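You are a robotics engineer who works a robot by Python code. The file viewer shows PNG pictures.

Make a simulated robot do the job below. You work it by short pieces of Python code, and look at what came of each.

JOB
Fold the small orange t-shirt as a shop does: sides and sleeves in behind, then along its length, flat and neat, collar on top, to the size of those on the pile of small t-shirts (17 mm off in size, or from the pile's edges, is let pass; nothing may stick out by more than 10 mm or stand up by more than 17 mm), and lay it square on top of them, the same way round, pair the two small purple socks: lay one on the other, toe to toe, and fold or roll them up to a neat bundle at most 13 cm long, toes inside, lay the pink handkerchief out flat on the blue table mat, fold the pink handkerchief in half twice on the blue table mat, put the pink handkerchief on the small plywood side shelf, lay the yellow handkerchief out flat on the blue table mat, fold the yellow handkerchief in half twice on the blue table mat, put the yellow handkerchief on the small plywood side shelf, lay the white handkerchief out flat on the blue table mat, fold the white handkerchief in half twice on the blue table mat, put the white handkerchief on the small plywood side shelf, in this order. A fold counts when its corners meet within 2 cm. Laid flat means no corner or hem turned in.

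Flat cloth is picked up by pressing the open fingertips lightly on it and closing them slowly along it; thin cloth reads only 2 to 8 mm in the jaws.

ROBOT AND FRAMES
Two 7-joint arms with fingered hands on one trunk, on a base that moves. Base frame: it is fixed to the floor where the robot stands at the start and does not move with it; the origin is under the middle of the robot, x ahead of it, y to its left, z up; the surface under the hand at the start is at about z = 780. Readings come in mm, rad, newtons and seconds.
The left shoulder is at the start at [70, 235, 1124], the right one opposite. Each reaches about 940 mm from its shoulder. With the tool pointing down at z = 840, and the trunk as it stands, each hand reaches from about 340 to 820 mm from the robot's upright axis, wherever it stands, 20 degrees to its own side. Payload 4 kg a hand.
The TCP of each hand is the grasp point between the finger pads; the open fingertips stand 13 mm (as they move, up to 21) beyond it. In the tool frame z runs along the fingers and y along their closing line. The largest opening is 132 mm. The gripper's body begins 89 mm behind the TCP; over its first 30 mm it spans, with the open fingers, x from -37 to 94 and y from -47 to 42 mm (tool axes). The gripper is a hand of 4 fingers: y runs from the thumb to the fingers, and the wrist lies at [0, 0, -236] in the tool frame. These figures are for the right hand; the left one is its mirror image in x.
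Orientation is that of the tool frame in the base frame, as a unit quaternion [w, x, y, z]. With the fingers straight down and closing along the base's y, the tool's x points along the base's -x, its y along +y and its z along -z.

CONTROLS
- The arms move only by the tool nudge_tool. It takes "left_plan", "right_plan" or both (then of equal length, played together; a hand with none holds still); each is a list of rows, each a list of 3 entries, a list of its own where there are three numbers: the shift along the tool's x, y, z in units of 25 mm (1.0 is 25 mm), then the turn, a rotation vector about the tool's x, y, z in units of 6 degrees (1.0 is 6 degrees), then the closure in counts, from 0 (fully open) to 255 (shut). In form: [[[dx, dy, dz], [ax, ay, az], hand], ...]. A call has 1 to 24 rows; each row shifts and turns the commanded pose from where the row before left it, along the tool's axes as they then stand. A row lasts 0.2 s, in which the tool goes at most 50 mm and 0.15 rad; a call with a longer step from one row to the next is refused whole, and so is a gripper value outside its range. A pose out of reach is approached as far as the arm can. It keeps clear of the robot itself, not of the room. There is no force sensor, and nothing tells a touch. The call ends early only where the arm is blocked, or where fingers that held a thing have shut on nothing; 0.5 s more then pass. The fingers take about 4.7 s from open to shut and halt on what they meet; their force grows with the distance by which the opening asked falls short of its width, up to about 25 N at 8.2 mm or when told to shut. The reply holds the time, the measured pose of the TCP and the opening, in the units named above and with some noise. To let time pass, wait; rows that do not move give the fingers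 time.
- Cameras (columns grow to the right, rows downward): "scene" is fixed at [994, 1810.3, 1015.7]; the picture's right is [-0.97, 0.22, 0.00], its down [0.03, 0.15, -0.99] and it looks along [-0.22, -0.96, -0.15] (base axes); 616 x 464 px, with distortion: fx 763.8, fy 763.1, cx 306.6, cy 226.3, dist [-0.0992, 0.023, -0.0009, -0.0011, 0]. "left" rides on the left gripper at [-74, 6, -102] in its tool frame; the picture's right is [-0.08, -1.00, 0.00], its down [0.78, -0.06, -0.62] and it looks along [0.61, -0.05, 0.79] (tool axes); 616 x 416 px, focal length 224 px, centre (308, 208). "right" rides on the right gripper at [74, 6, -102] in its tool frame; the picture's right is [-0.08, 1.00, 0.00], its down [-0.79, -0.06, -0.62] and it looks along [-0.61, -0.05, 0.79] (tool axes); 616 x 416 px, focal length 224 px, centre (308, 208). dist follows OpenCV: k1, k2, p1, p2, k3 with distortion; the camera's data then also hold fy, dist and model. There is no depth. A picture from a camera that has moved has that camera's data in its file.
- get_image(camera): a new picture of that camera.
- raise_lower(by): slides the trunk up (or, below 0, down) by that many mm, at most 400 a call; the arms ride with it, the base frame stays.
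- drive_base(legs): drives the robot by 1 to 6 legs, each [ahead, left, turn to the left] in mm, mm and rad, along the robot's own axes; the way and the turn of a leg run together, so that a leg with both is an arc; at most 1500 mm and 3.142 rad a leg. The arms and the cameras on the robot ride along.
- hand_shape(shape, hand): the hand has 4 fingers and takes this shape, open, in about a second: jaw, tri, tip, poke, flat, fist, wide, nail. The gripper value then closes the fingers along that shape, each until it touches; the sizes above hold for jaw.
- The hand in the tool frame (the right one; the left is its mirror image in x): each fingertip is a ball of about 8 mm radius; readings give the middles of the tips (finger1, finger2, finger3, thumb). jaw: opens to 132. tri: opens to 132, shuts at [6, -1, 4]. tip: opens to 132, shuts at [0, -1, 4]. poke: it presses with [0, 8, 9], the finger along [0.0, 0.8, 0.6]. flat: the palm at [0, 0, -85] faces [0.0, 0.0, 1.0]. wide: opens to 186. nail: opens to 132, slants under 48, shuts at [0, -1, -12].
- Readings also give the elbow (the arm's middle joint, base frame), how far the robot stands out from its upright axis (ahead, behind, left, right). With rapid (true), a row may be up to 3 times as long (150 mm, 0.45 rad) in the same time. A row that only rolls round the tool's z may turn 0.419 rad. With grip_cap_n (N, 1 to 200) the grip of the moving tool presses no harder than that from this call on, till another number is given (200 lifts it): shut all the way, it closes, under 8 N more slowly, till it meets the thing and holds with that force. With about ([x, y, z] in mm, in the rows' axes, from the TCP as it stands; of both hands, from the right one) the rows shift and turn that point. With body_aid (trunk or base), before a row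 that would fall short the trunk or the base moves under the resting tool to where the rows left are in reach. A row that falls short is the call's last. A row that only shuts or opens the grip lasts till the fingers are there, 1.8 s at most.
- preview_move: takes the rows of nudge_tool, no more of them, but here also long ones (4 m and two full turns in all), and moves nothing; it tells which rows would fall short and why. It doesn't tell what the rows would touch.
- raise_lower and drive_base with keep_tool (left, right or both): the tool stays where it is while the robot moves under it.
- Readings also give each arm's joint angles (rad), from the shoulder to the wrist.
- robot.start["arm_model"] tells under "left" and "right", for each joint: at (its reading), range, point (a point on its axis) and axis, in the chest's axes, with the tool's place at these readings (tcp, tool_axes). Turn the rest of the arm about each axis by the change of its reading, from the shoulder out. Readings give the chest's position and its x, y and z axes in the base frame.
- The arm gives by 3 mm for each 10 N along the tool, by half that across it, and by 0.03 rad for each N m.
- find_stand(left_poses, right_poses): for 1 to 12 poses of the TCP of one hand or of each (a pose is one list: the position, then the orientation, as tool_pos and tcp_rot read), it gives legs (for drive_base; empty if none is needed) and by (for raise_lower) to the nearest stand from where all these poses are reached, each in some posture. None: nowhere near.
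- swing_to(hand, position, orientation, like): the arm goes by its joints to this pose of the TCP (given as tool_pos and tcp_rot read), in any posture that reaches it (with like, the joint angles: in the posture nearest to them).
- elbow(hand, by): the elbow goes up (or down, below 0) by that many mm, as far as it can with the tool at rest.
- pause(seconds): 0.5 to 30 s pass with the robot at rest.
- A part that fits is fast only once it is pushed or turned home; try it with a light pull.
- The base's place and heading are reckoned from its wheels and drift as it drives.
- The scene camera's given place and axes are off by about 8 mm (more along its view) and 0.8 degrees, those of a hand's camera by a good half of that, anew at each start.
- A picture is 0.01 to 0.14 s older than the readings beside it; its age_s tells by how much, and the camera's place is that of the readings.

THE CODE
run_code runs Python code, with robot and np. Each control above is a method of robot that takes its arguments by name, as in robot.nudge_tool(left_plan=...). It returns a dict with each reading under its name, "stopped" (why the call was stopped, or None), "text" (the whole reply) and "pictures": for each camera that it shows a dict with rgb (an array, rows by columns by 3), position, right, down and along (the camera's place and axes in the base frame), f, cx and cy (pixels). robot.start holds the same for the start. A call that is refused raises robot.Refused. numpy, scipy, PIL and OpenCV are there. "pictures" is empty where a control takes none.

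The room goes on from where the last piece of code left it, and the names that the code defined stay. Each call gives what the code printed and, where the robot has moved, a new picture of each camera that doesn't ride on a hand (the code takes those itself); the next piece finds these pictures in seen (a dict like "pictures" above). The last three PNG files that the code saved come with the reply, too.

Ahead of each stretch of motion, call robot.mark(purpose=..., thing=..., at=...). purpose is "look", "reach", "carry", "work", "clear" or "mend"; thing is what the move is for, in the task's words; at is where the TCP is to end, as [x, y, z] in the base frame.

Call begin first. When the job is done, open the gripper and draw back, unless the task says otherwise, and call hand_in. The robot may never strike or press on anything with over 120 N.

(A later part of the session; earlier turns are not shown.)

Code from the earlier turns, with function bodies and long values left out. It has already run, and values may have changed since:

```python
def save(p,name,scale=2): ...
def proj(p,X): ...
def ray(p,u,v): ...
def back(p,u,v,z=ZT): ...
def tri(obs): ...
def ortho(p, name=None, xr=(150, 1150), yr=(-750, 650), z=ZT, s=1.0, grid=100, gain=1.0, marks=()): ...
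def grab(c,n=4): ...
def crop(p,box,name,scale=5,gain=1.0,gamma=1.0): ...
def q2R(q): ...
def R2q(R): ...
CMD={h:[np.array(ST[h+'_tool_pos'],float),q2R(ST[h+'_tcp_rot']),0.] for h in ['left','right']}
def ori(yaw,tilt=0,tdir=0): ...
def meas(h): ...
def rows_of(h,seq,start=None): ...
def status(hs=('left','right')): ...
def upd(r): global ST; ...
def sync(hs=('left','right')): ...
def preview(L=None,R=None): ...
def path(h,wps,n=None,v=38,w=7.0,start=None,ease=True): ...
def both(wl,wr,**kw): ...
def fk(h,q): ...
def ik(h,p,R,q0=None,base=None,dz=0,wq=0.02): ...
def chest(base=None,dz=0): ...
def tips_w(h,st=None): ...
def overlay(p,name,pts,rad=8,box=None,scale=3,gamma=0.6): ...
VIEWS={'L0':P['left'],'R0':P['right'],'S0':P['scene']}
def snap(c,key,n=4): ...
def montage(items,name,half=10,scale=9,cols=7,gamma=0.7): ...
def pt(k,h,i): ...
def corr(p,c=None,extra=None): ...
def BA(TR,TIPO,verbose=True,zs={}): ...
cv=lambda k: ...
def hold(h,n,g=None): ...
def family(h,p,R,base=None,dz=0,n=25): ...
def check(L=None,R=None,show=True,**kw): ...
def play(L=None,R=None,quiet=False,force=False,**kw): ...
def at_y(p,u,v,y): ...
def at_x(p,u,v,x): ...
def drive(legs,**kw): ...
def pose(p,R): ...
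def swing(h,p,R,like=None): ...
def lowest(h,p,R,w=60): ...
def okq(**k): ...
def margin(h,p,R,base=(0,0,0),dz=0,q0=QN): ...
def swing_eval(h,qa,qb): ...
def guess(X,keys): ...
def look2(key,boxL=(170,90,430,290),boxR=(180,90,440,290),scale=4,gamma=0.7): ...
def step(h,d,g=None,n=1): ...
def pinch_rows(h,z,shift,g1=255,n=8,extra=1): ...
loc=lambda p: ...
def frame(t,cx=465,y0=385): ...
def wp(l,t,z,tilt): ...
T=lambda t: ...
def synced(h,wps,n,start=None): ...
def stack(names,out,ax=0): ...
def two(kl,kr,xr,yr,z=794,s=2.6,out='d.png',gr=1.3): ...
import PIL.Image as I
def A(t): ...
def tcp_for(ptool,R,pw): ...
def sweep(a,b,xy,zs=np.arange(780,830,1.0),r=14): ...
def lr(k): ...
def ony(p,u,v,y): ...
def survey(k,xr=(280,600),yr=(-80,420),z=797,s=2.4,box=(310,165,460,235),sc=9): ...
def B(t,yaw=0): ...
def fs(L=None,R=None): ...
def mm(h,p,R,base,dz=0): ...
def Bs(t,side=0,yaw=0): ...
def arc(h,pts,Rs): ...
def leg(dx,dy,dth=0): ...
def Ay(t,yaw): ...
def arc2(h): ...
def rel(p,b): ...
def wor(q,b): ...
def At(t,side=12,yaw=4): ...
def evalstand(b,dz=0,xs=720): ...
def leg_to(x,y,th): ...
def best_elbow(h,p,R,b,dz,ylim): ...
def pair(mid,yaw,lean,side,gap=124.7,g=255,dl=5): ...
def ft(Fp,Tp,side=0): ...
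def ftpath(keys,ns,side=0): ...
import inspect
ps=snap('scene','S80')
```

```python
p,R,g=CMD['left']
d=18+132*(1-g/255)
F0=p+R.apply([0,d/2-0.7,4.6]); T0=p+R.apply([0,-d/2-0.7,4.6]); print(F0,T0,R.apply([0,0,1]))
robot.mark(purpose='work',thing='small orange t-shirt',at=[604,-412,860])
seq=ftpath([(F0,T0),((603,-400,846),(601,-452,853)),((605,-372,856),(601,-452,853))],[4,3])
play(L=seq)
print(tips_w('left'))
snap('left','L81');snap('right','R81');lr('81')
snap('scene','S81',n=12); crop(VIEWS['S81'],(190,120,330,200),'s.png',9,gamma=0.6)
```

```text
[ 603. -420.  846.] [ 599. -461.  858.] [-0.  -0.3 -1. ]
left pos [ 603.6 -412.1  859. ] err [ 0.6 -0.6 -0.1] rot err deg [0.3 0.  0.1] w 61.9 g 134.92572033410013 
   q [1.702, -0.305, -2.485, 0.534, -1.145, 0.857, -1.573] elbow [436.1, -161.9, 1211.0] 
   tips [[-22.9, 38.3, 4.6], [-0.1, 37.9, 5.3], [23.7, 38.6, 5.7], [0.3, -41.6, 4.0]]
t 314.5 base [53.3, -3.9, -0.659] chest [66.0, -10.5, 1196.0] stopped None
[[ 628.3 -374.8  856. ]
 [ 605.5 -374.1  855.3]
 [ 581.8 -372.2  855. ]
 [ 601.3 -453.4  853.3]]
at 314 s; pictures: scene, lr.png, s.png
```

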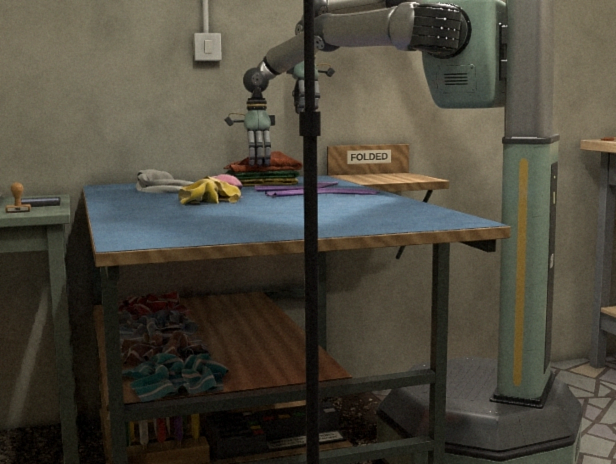

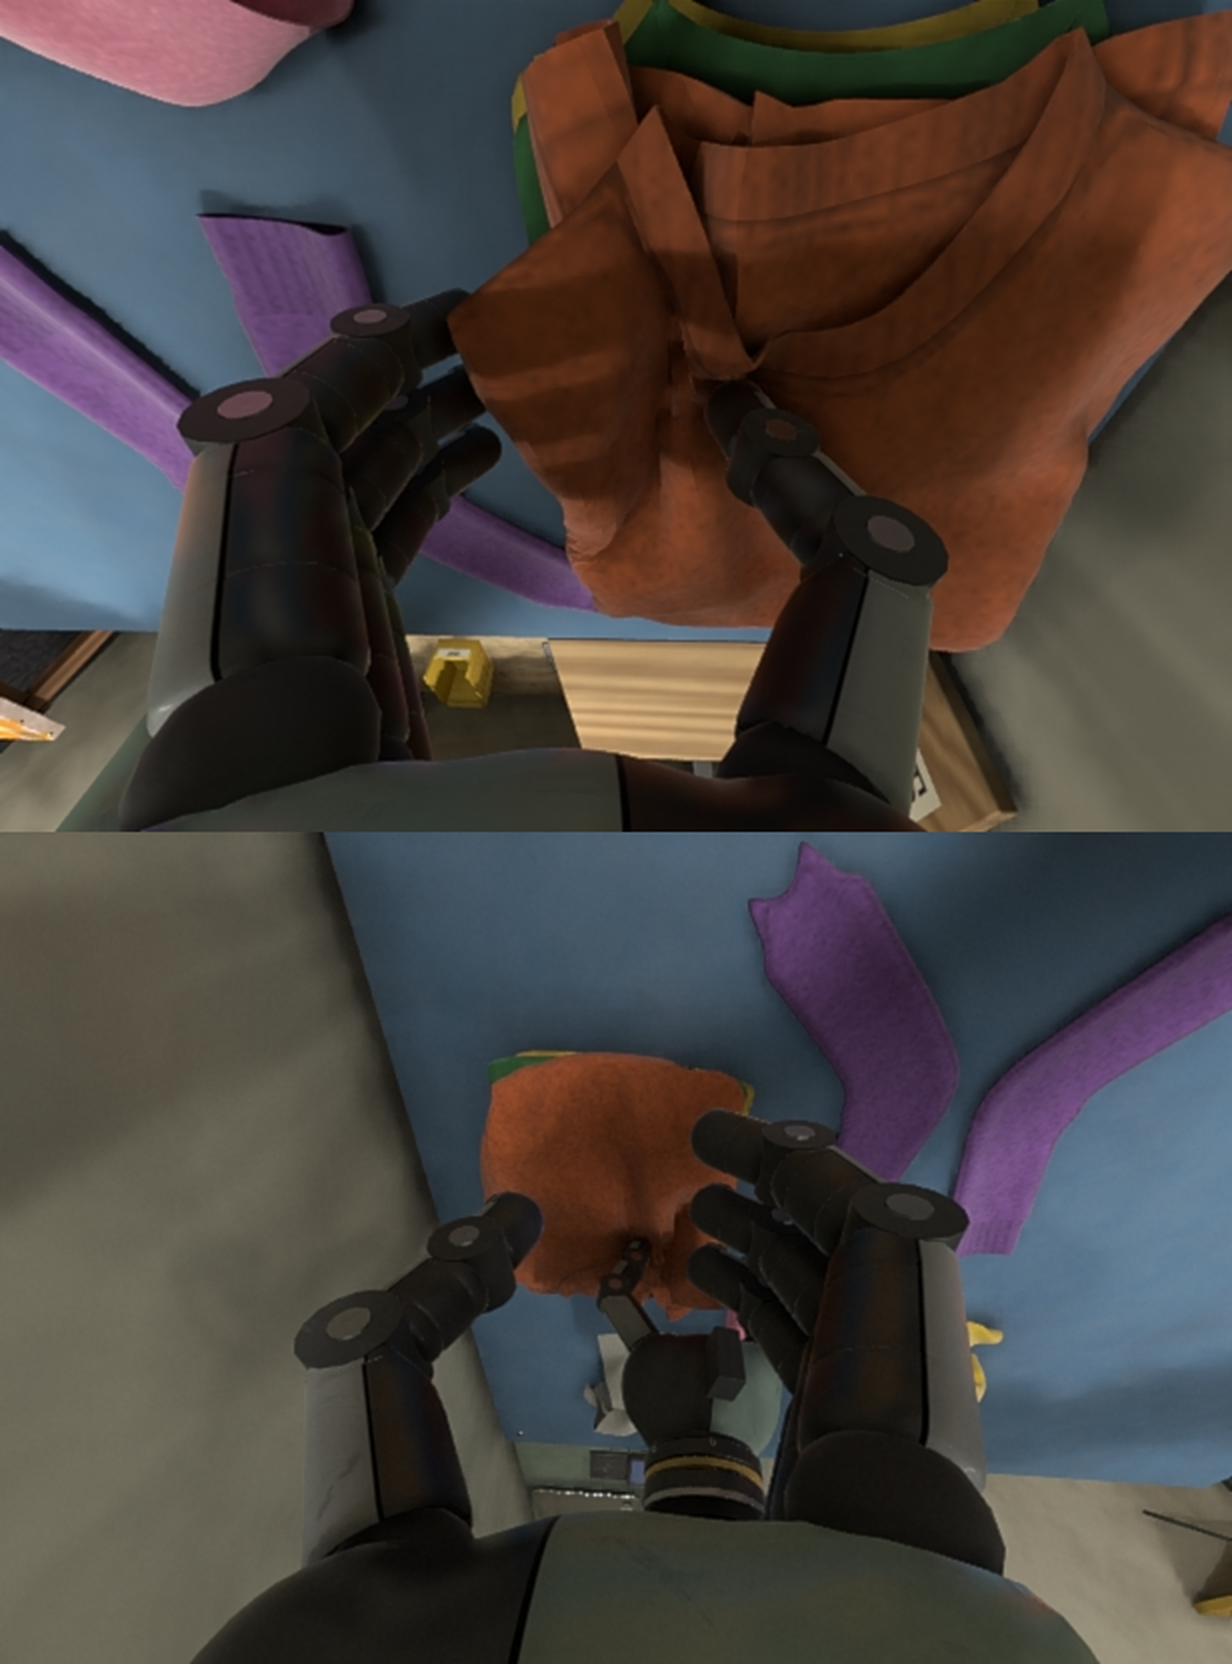

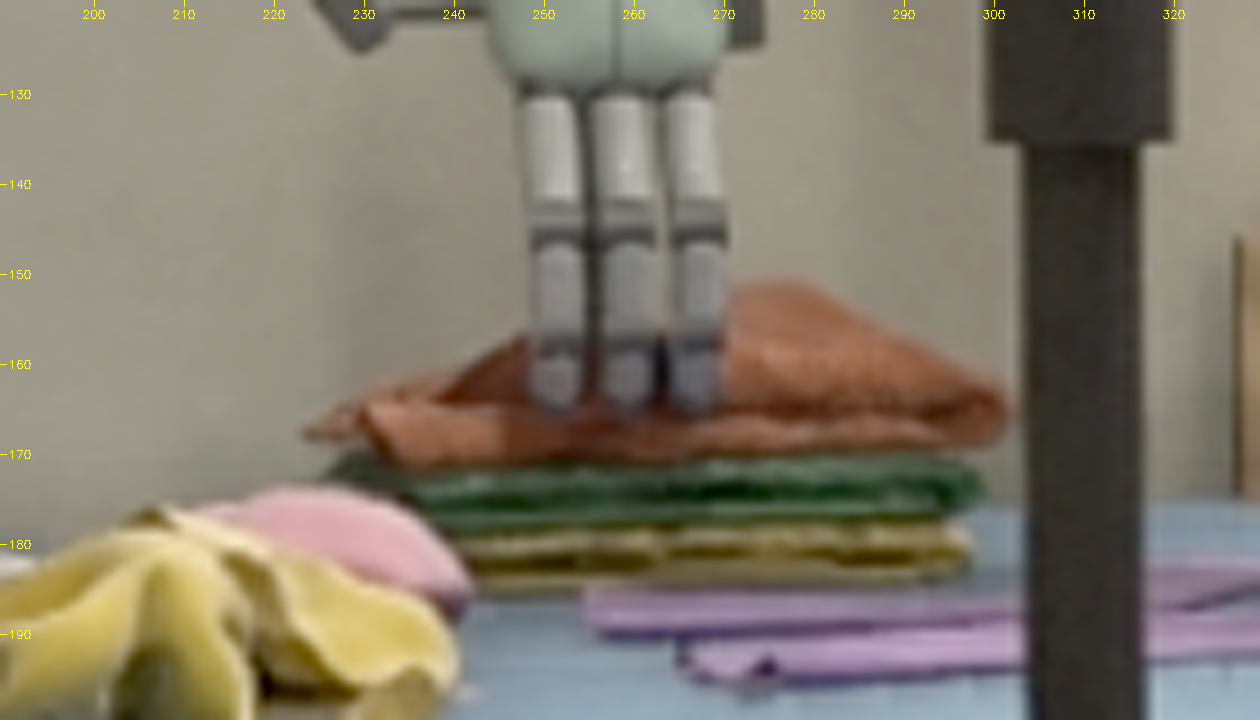

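```python
robot.mark(purpose='reach',thing='small orange t-shirt',at=[570,-455,925])
play(L=path('left',[((603,-414,890),ori(92),135),((570,-455,925),ori(92),135)]))
snap('left','L82',n=6);snap('right','R82',n=6);lr('82')
snap('scene','S82',n=12); crop(VIEWS['S82'],(190,120,330,200),'s.png',9,gamma=0.6)
two('L82','R82',(430,730),(-630,-330),z=845,s=2.6)
```

```text
left hand would fall short: row 4, 5 (row 4: joint 3 at its end (1 is at the shoulder); short by 10.0 mm and 0.0 rad; the last pose is in reach with the trunk moved by -50.0 mm; with body_aid the robot looks for a place from which the rows are in reach)
Traceback (most recent call last):
  File "code144", line 2, in <module>
    play(L=path('left',[((603,-414,890),ori(92),135),((570,-455,925),ori(92),135)]))
    ~~~~^^^^^^^^^^^^^^^^^^^^^^^^^^^^^^^^^^^^^^^^^^^^^^^^^^^^^^^^^^^^^^^^^^^^^^^^^^^^
  File "code12", line 16, in play
    raise RuntimeError('not run: preview fails at chunk %d'%i)
RuntimeError: not run: preview fails at chunk 0
at 314 s; pictures: scene
```

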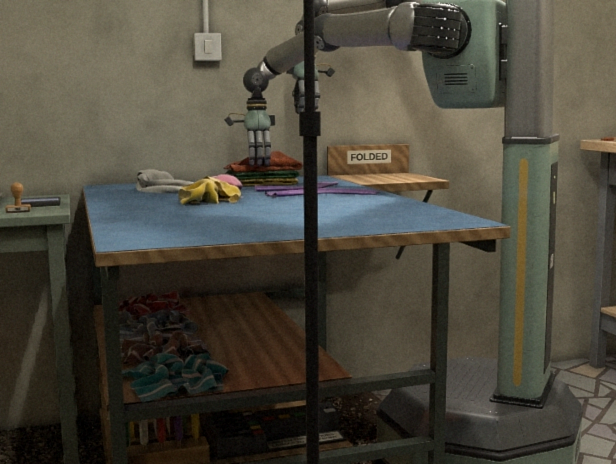

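```python
robot.mark(purpose='reach',thing='small orange t-shirt',at=[575,-450,925])
play(L=path('left',[((602,-414,890),ori(92,4,-60),135),((575,-450,925),ori(92,12,-60),135)]))
snap('left','L82',n=6);snap('right','R82',n=6);lr('82')
snap('scene','S82',n=12); crop(VIEWS['S82'],(190,120,330,200),'s.png',9,gamma=0.6)
two('L82','R82',(430,730),(-630,-330),z=845,s=2.6)
```

```text
left pos [ 575.5 -451.3  924.8] err [ 0.5 -1.3 -0.2] rot err deg [ 0.3 -0.2 -0. ] w 61.9 g 135 
   q [1.822, -0.065, -1.976, 0.977, -1.19, 0.297, -1.351] elbow [489.0, -112.9, 1269.1] 
   tips [[-22.7, 38.9, 4.6], [-0.1, 37.9, 5.3], [23.1, 38.1, 6.0], [-0.2, -40.9, 3.8]]
t 315.9 base [53.3, -3.9, -0.659] chest [66.0, -10.3, 1196.8] stopped None
at 316 s; pictures: scene, _a.png, _b.png, d.png
```

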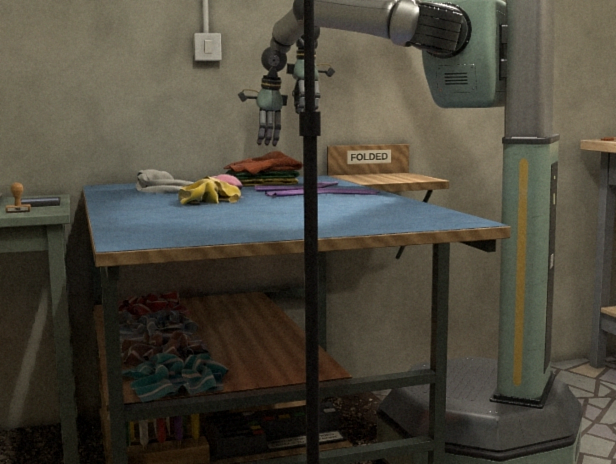

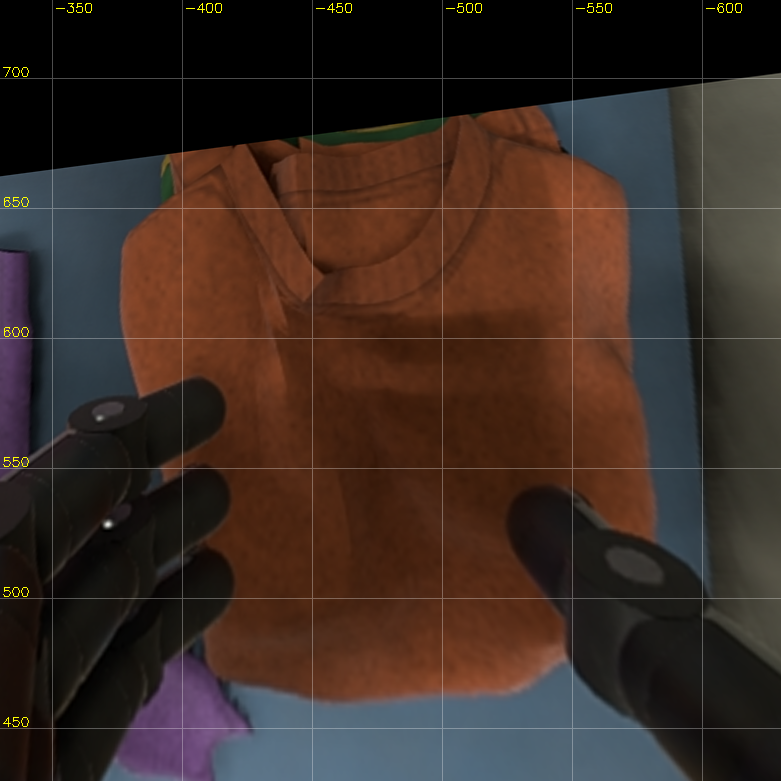

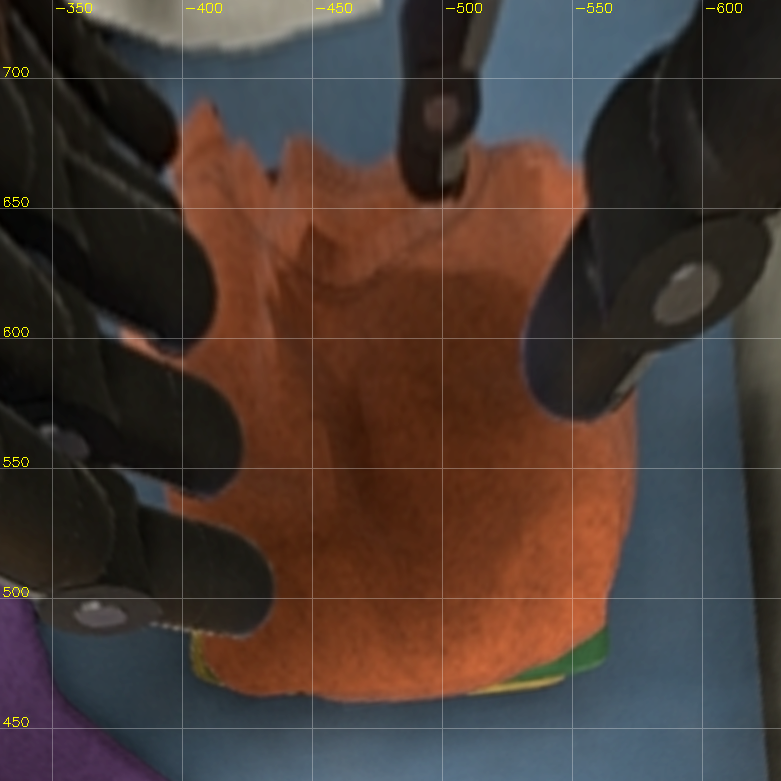

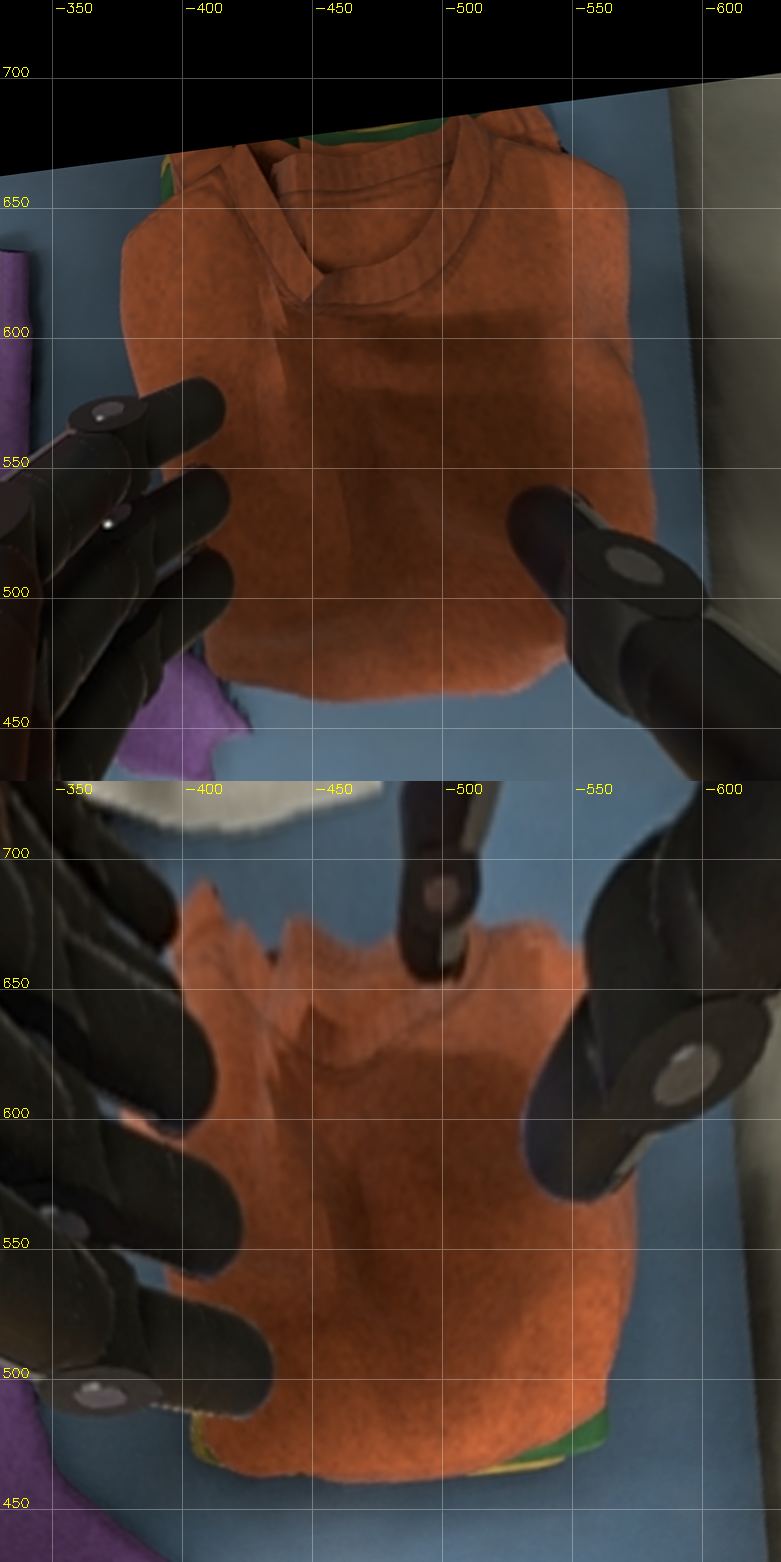

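View s.png

```text
The path s.png is not an absolute path, it should start with `/`. Maybe you meant /s.png?
```

```python
import os; print(os.getcwd())
lr('82'); crop(VIEWS['S82'],(190,120,330,200),'s.png',9,gamma=0.6)
for k in ['R76','R77','L77','R78','L78']: print(k, np.round(VIEWS[k]['position']))
```

```text
/workdir/runs/start0
R76 [ 676. -570. 1142.]
R77 [ 426. -613.  958.]
L77 [ 393. -340.  920.]
R78 [ 458. -512. 1091.]
L78 [ 661. -314. 1062.]
at 316 s; pictures: lr.png, s.png
```

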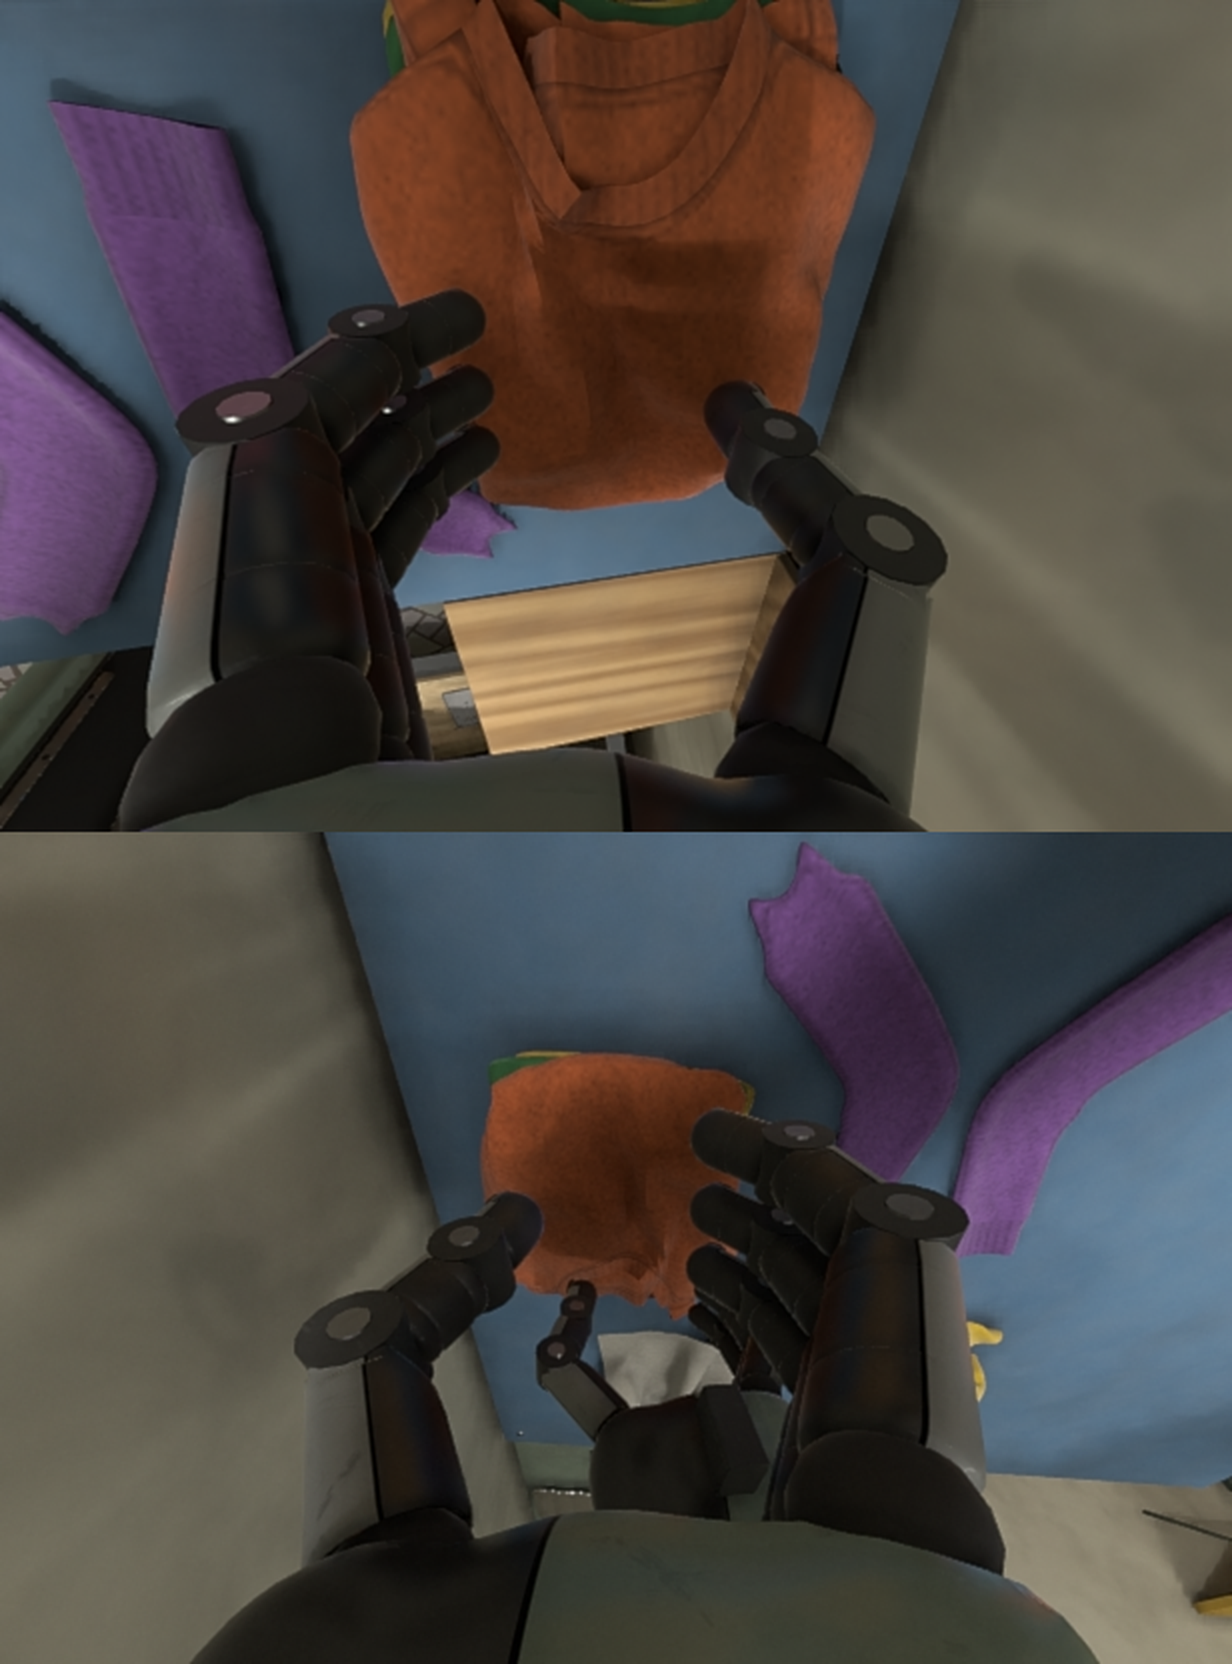

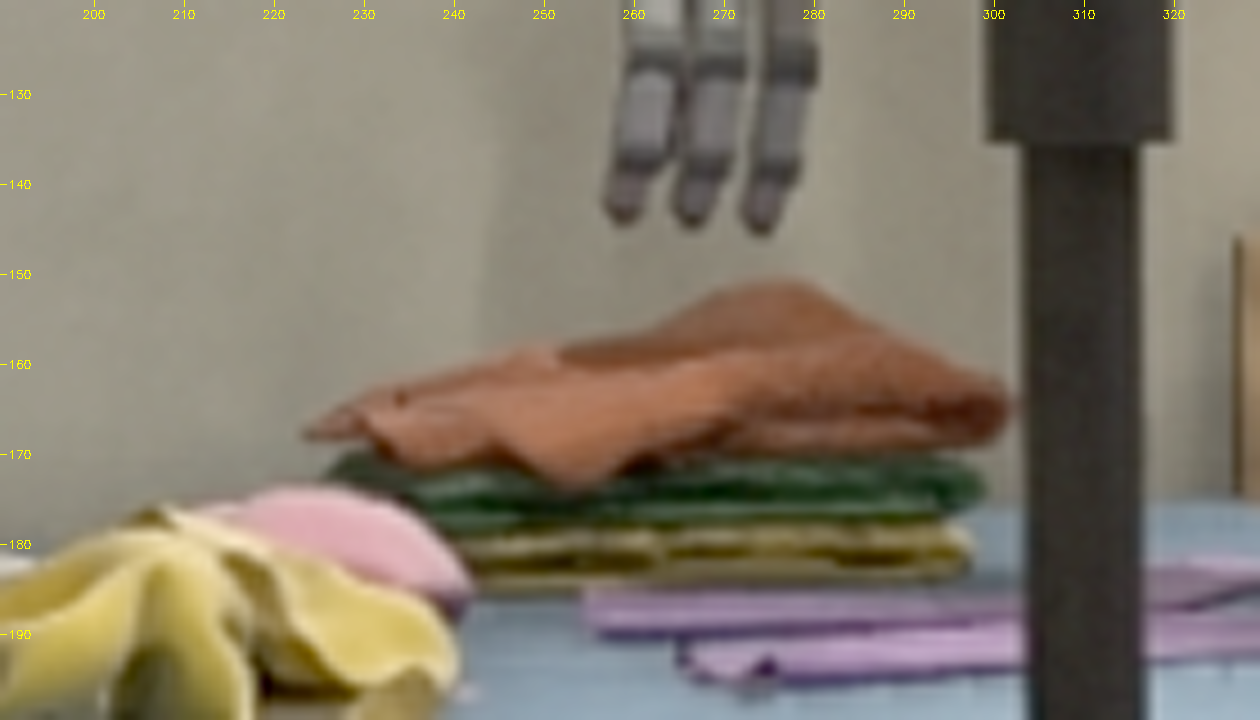

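```python
ks=list(VIEWS.keys()); print(ks)
from PIL import ImageDraw
def sheet(keys,name,cols=4,sc=0.62):
    w,h=int(616*sc),int(416*sc); rows=(len(keys)+cols-1)//cols
    im=I.new('RGB',(w*cols,h*rows))
    for i,k in enumerate(keys):
        t=I.fromarray(np.clip(VIEWS[k]['rgb'],0,255).astype(np.uint8)).resize((w,h),I.LANCZOS)
        ImageDraw.Draw(t).text((4,4),k,fill=(255,255,0)); im.paste(t,(w*(i%cols),h*(i//cols)))
    im.save(name)
sheet(['L%d'%i for i in range(55,79) if 'L%d'%i in VIEWS],'a.png')
sheet(['R%d'%i for i in range(55,79) if 'R%d'%i in VIEWS],'b.png')
```

```text
['L0', 'R0', 'S0', 'R1', 'S1', 'R2', 'S2', 'R3', 'S3', 'L4', 'L5', 'S5', 'R7', 'S7', 'L7', 'S8', 'R8', 'L8', 'R9', 'L10', 'R10', 'L11', 'R11', 'L12', 'R12', 'L13', 'R13', 'S13', 'L14', 'R14', 'S14', 'L15', 'R15', 'S15', 'R16', 'S16', 'R17', 'R18', 'R19', 'S19', 'R20', 'R21', 'R22', 'L23', 'R23', 'S23', 'R24', 'S24', 'R25', 'R26', 'S26', 'L27', 'R27', 'S27', 'R28', 'S28', 'L28', 'R29', 'L29', 'R30', 'R31', 'L31', 'S31', 'R32', 'S32', 'R33', 'R34', 'L35', 'R35', 'S35', 'L36', 'R36', 'S36', 'L37', 'R37', 'S37', 'R38', 'R39', 'L40', 'R40', 'S40', 'L41', 'L42', 'S42', 'L43', 'R43', 'S43', 'L44', 'R44', 'S44', 'L45', 'R45', 'S45', 'L46', 'R46', 'S46', 'L47', 'R47', 'S47', 'R48', 'L48', 'S48', 'R49', 'L49', 'S49', 'L50', 'R50', 'L51', 'R51', 'S51', 'L52', 'R52', 'S52', 'L53', 'R53', 'S53', 'L54', 'R54', 'S54', 'L55', 'R55', 'S55', 'L56', 'R56', 'S56', 'L57', 'R57', 'S57', 'L58', 'R58', 'S58', 'L59', 'R59', 'S59', 'S60', 'L61', 'R61', 'S61', 'L62', 'R62', 'S62', 'L63', 'R63', 'S63', 'L64', 'R64', 'S64', 'L65', 'R65', 'S65', 'L66', 'R66', 'S66', 'L67', 'R67', 'S67', 'L68', 'R68', 'S68', 'L69', 'R69', 'S69', 'L70', 'R70', 'S70', 'L71', 'R71', 'S71', 'L72', 'R72', 'S72', 'L73', 'R73', 'S73', 'L74', 'R74',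 'S74', 'L75', 'R75', 'S75', 'L76', 'R76', 'S76', 'L77', 'R77', 'S77', 'L78', 'R78', 'S78', 'L79', 'R79', 'S79', 'L80', 'R80', 'S80', 'L81', 'R81', 'S81', 'L82', 'R82', 'S82']
at 316 s; pictures: a.png, b.png
```

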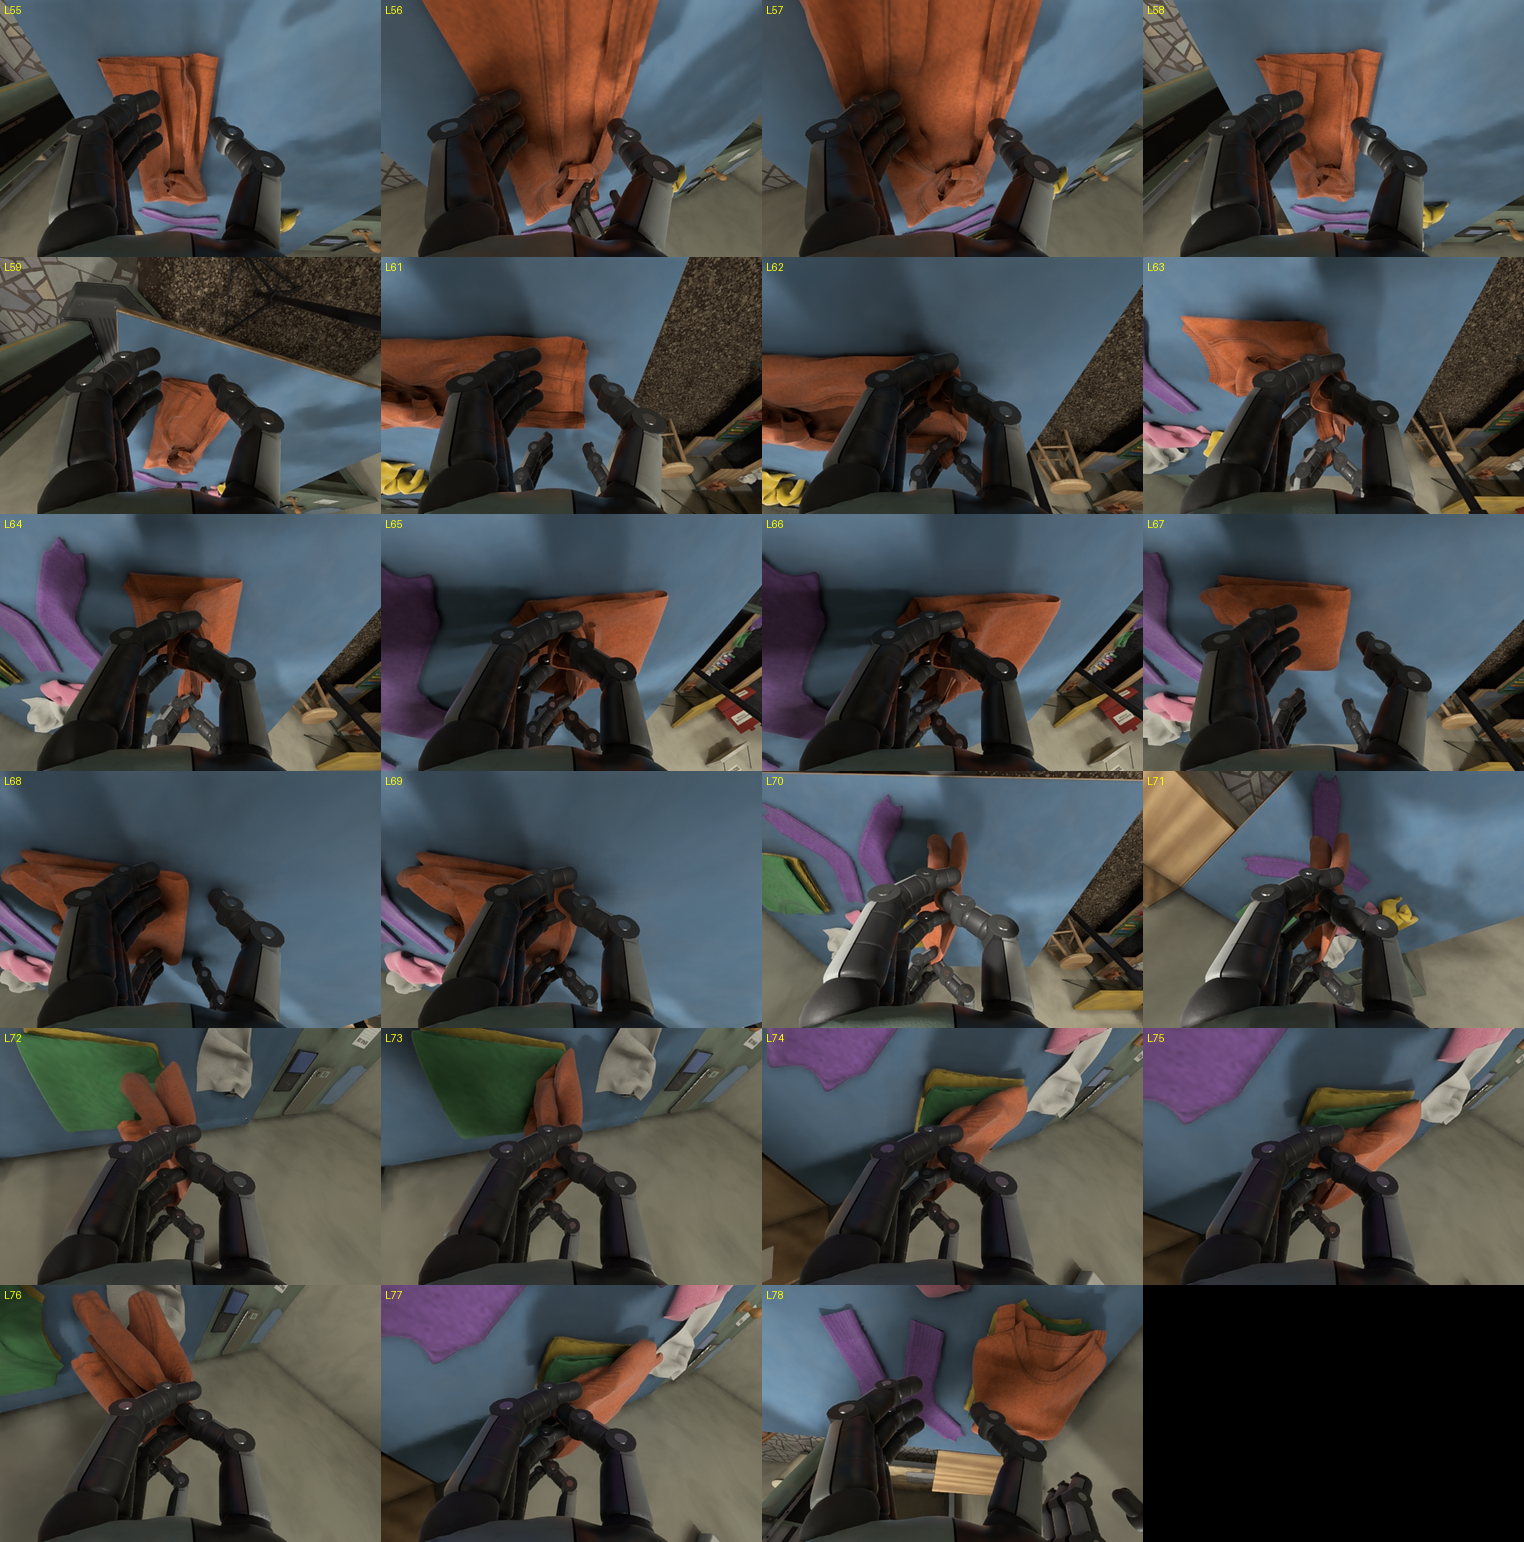

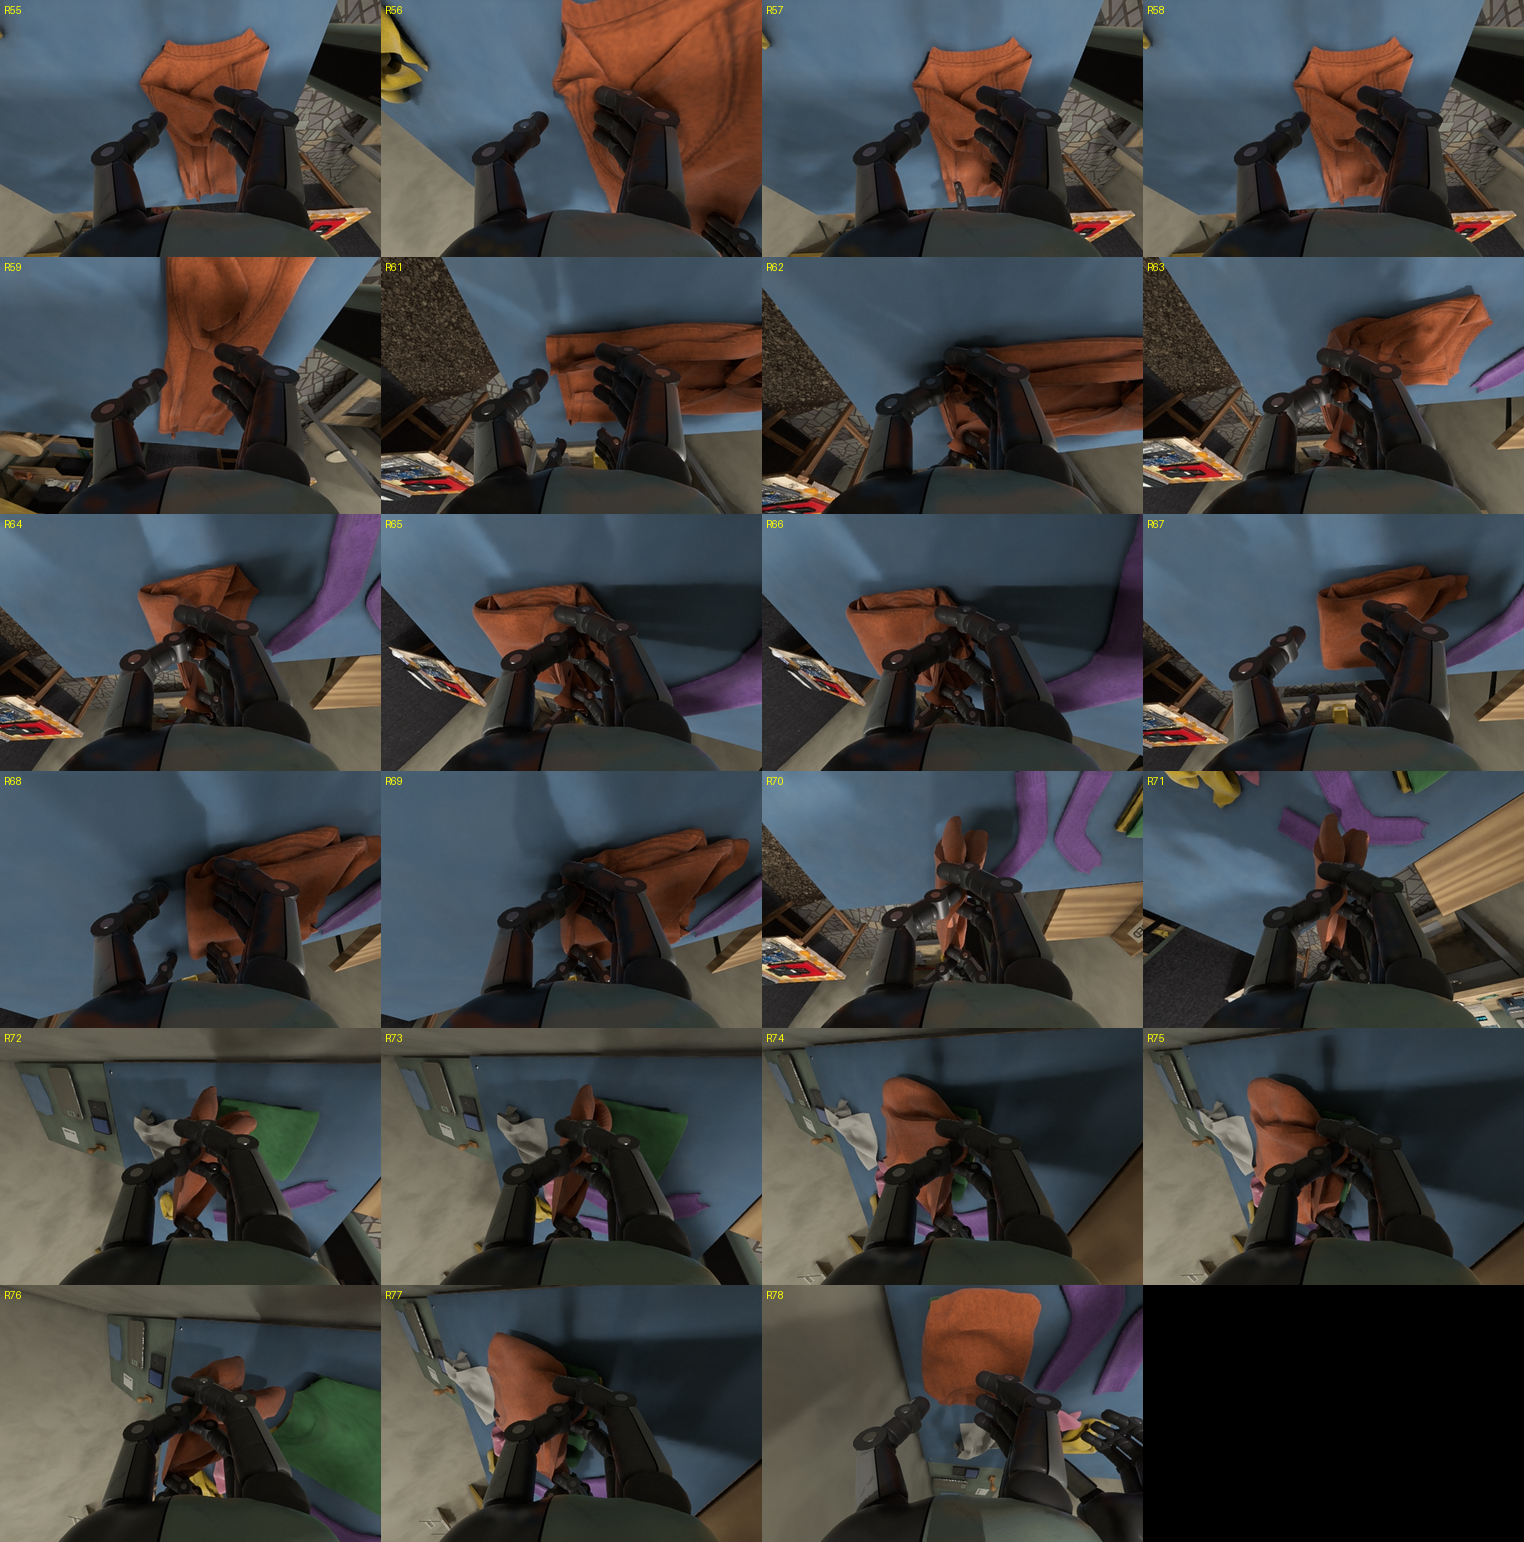

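```python
ortho(cv('R58'),'_a.png',z=797,xr=(280,600),yr=(-80,420),s=2.4,grid=50,gain=1.3); ortho(cv('R59'),'_b.png',z=797,xr=(280,600),yr=(-80,420),s=2.4,grid=50,gain=1.3); ortho(cv('L57'),'_c.png',z=797,xr=(280,600),yr=(-80,420),s=2.4,grid=50,gain=1.3); stack(['_a.png','_b.png','_c.png'],'d.png')
sheet([k for k in ks if k[0] in 'LR' and 10<=int(k[1:])<=30][:28],'a.png')
sheet([k for k in ks if k[0] in 'LR' and 31<=int(k[1:])<=54][:44],'b.png',cols=5,sc=0.5)
I.open('d.png').save('d.png')
```

```text
at 316 s; pictures: _c.png, a.png, b.png
```

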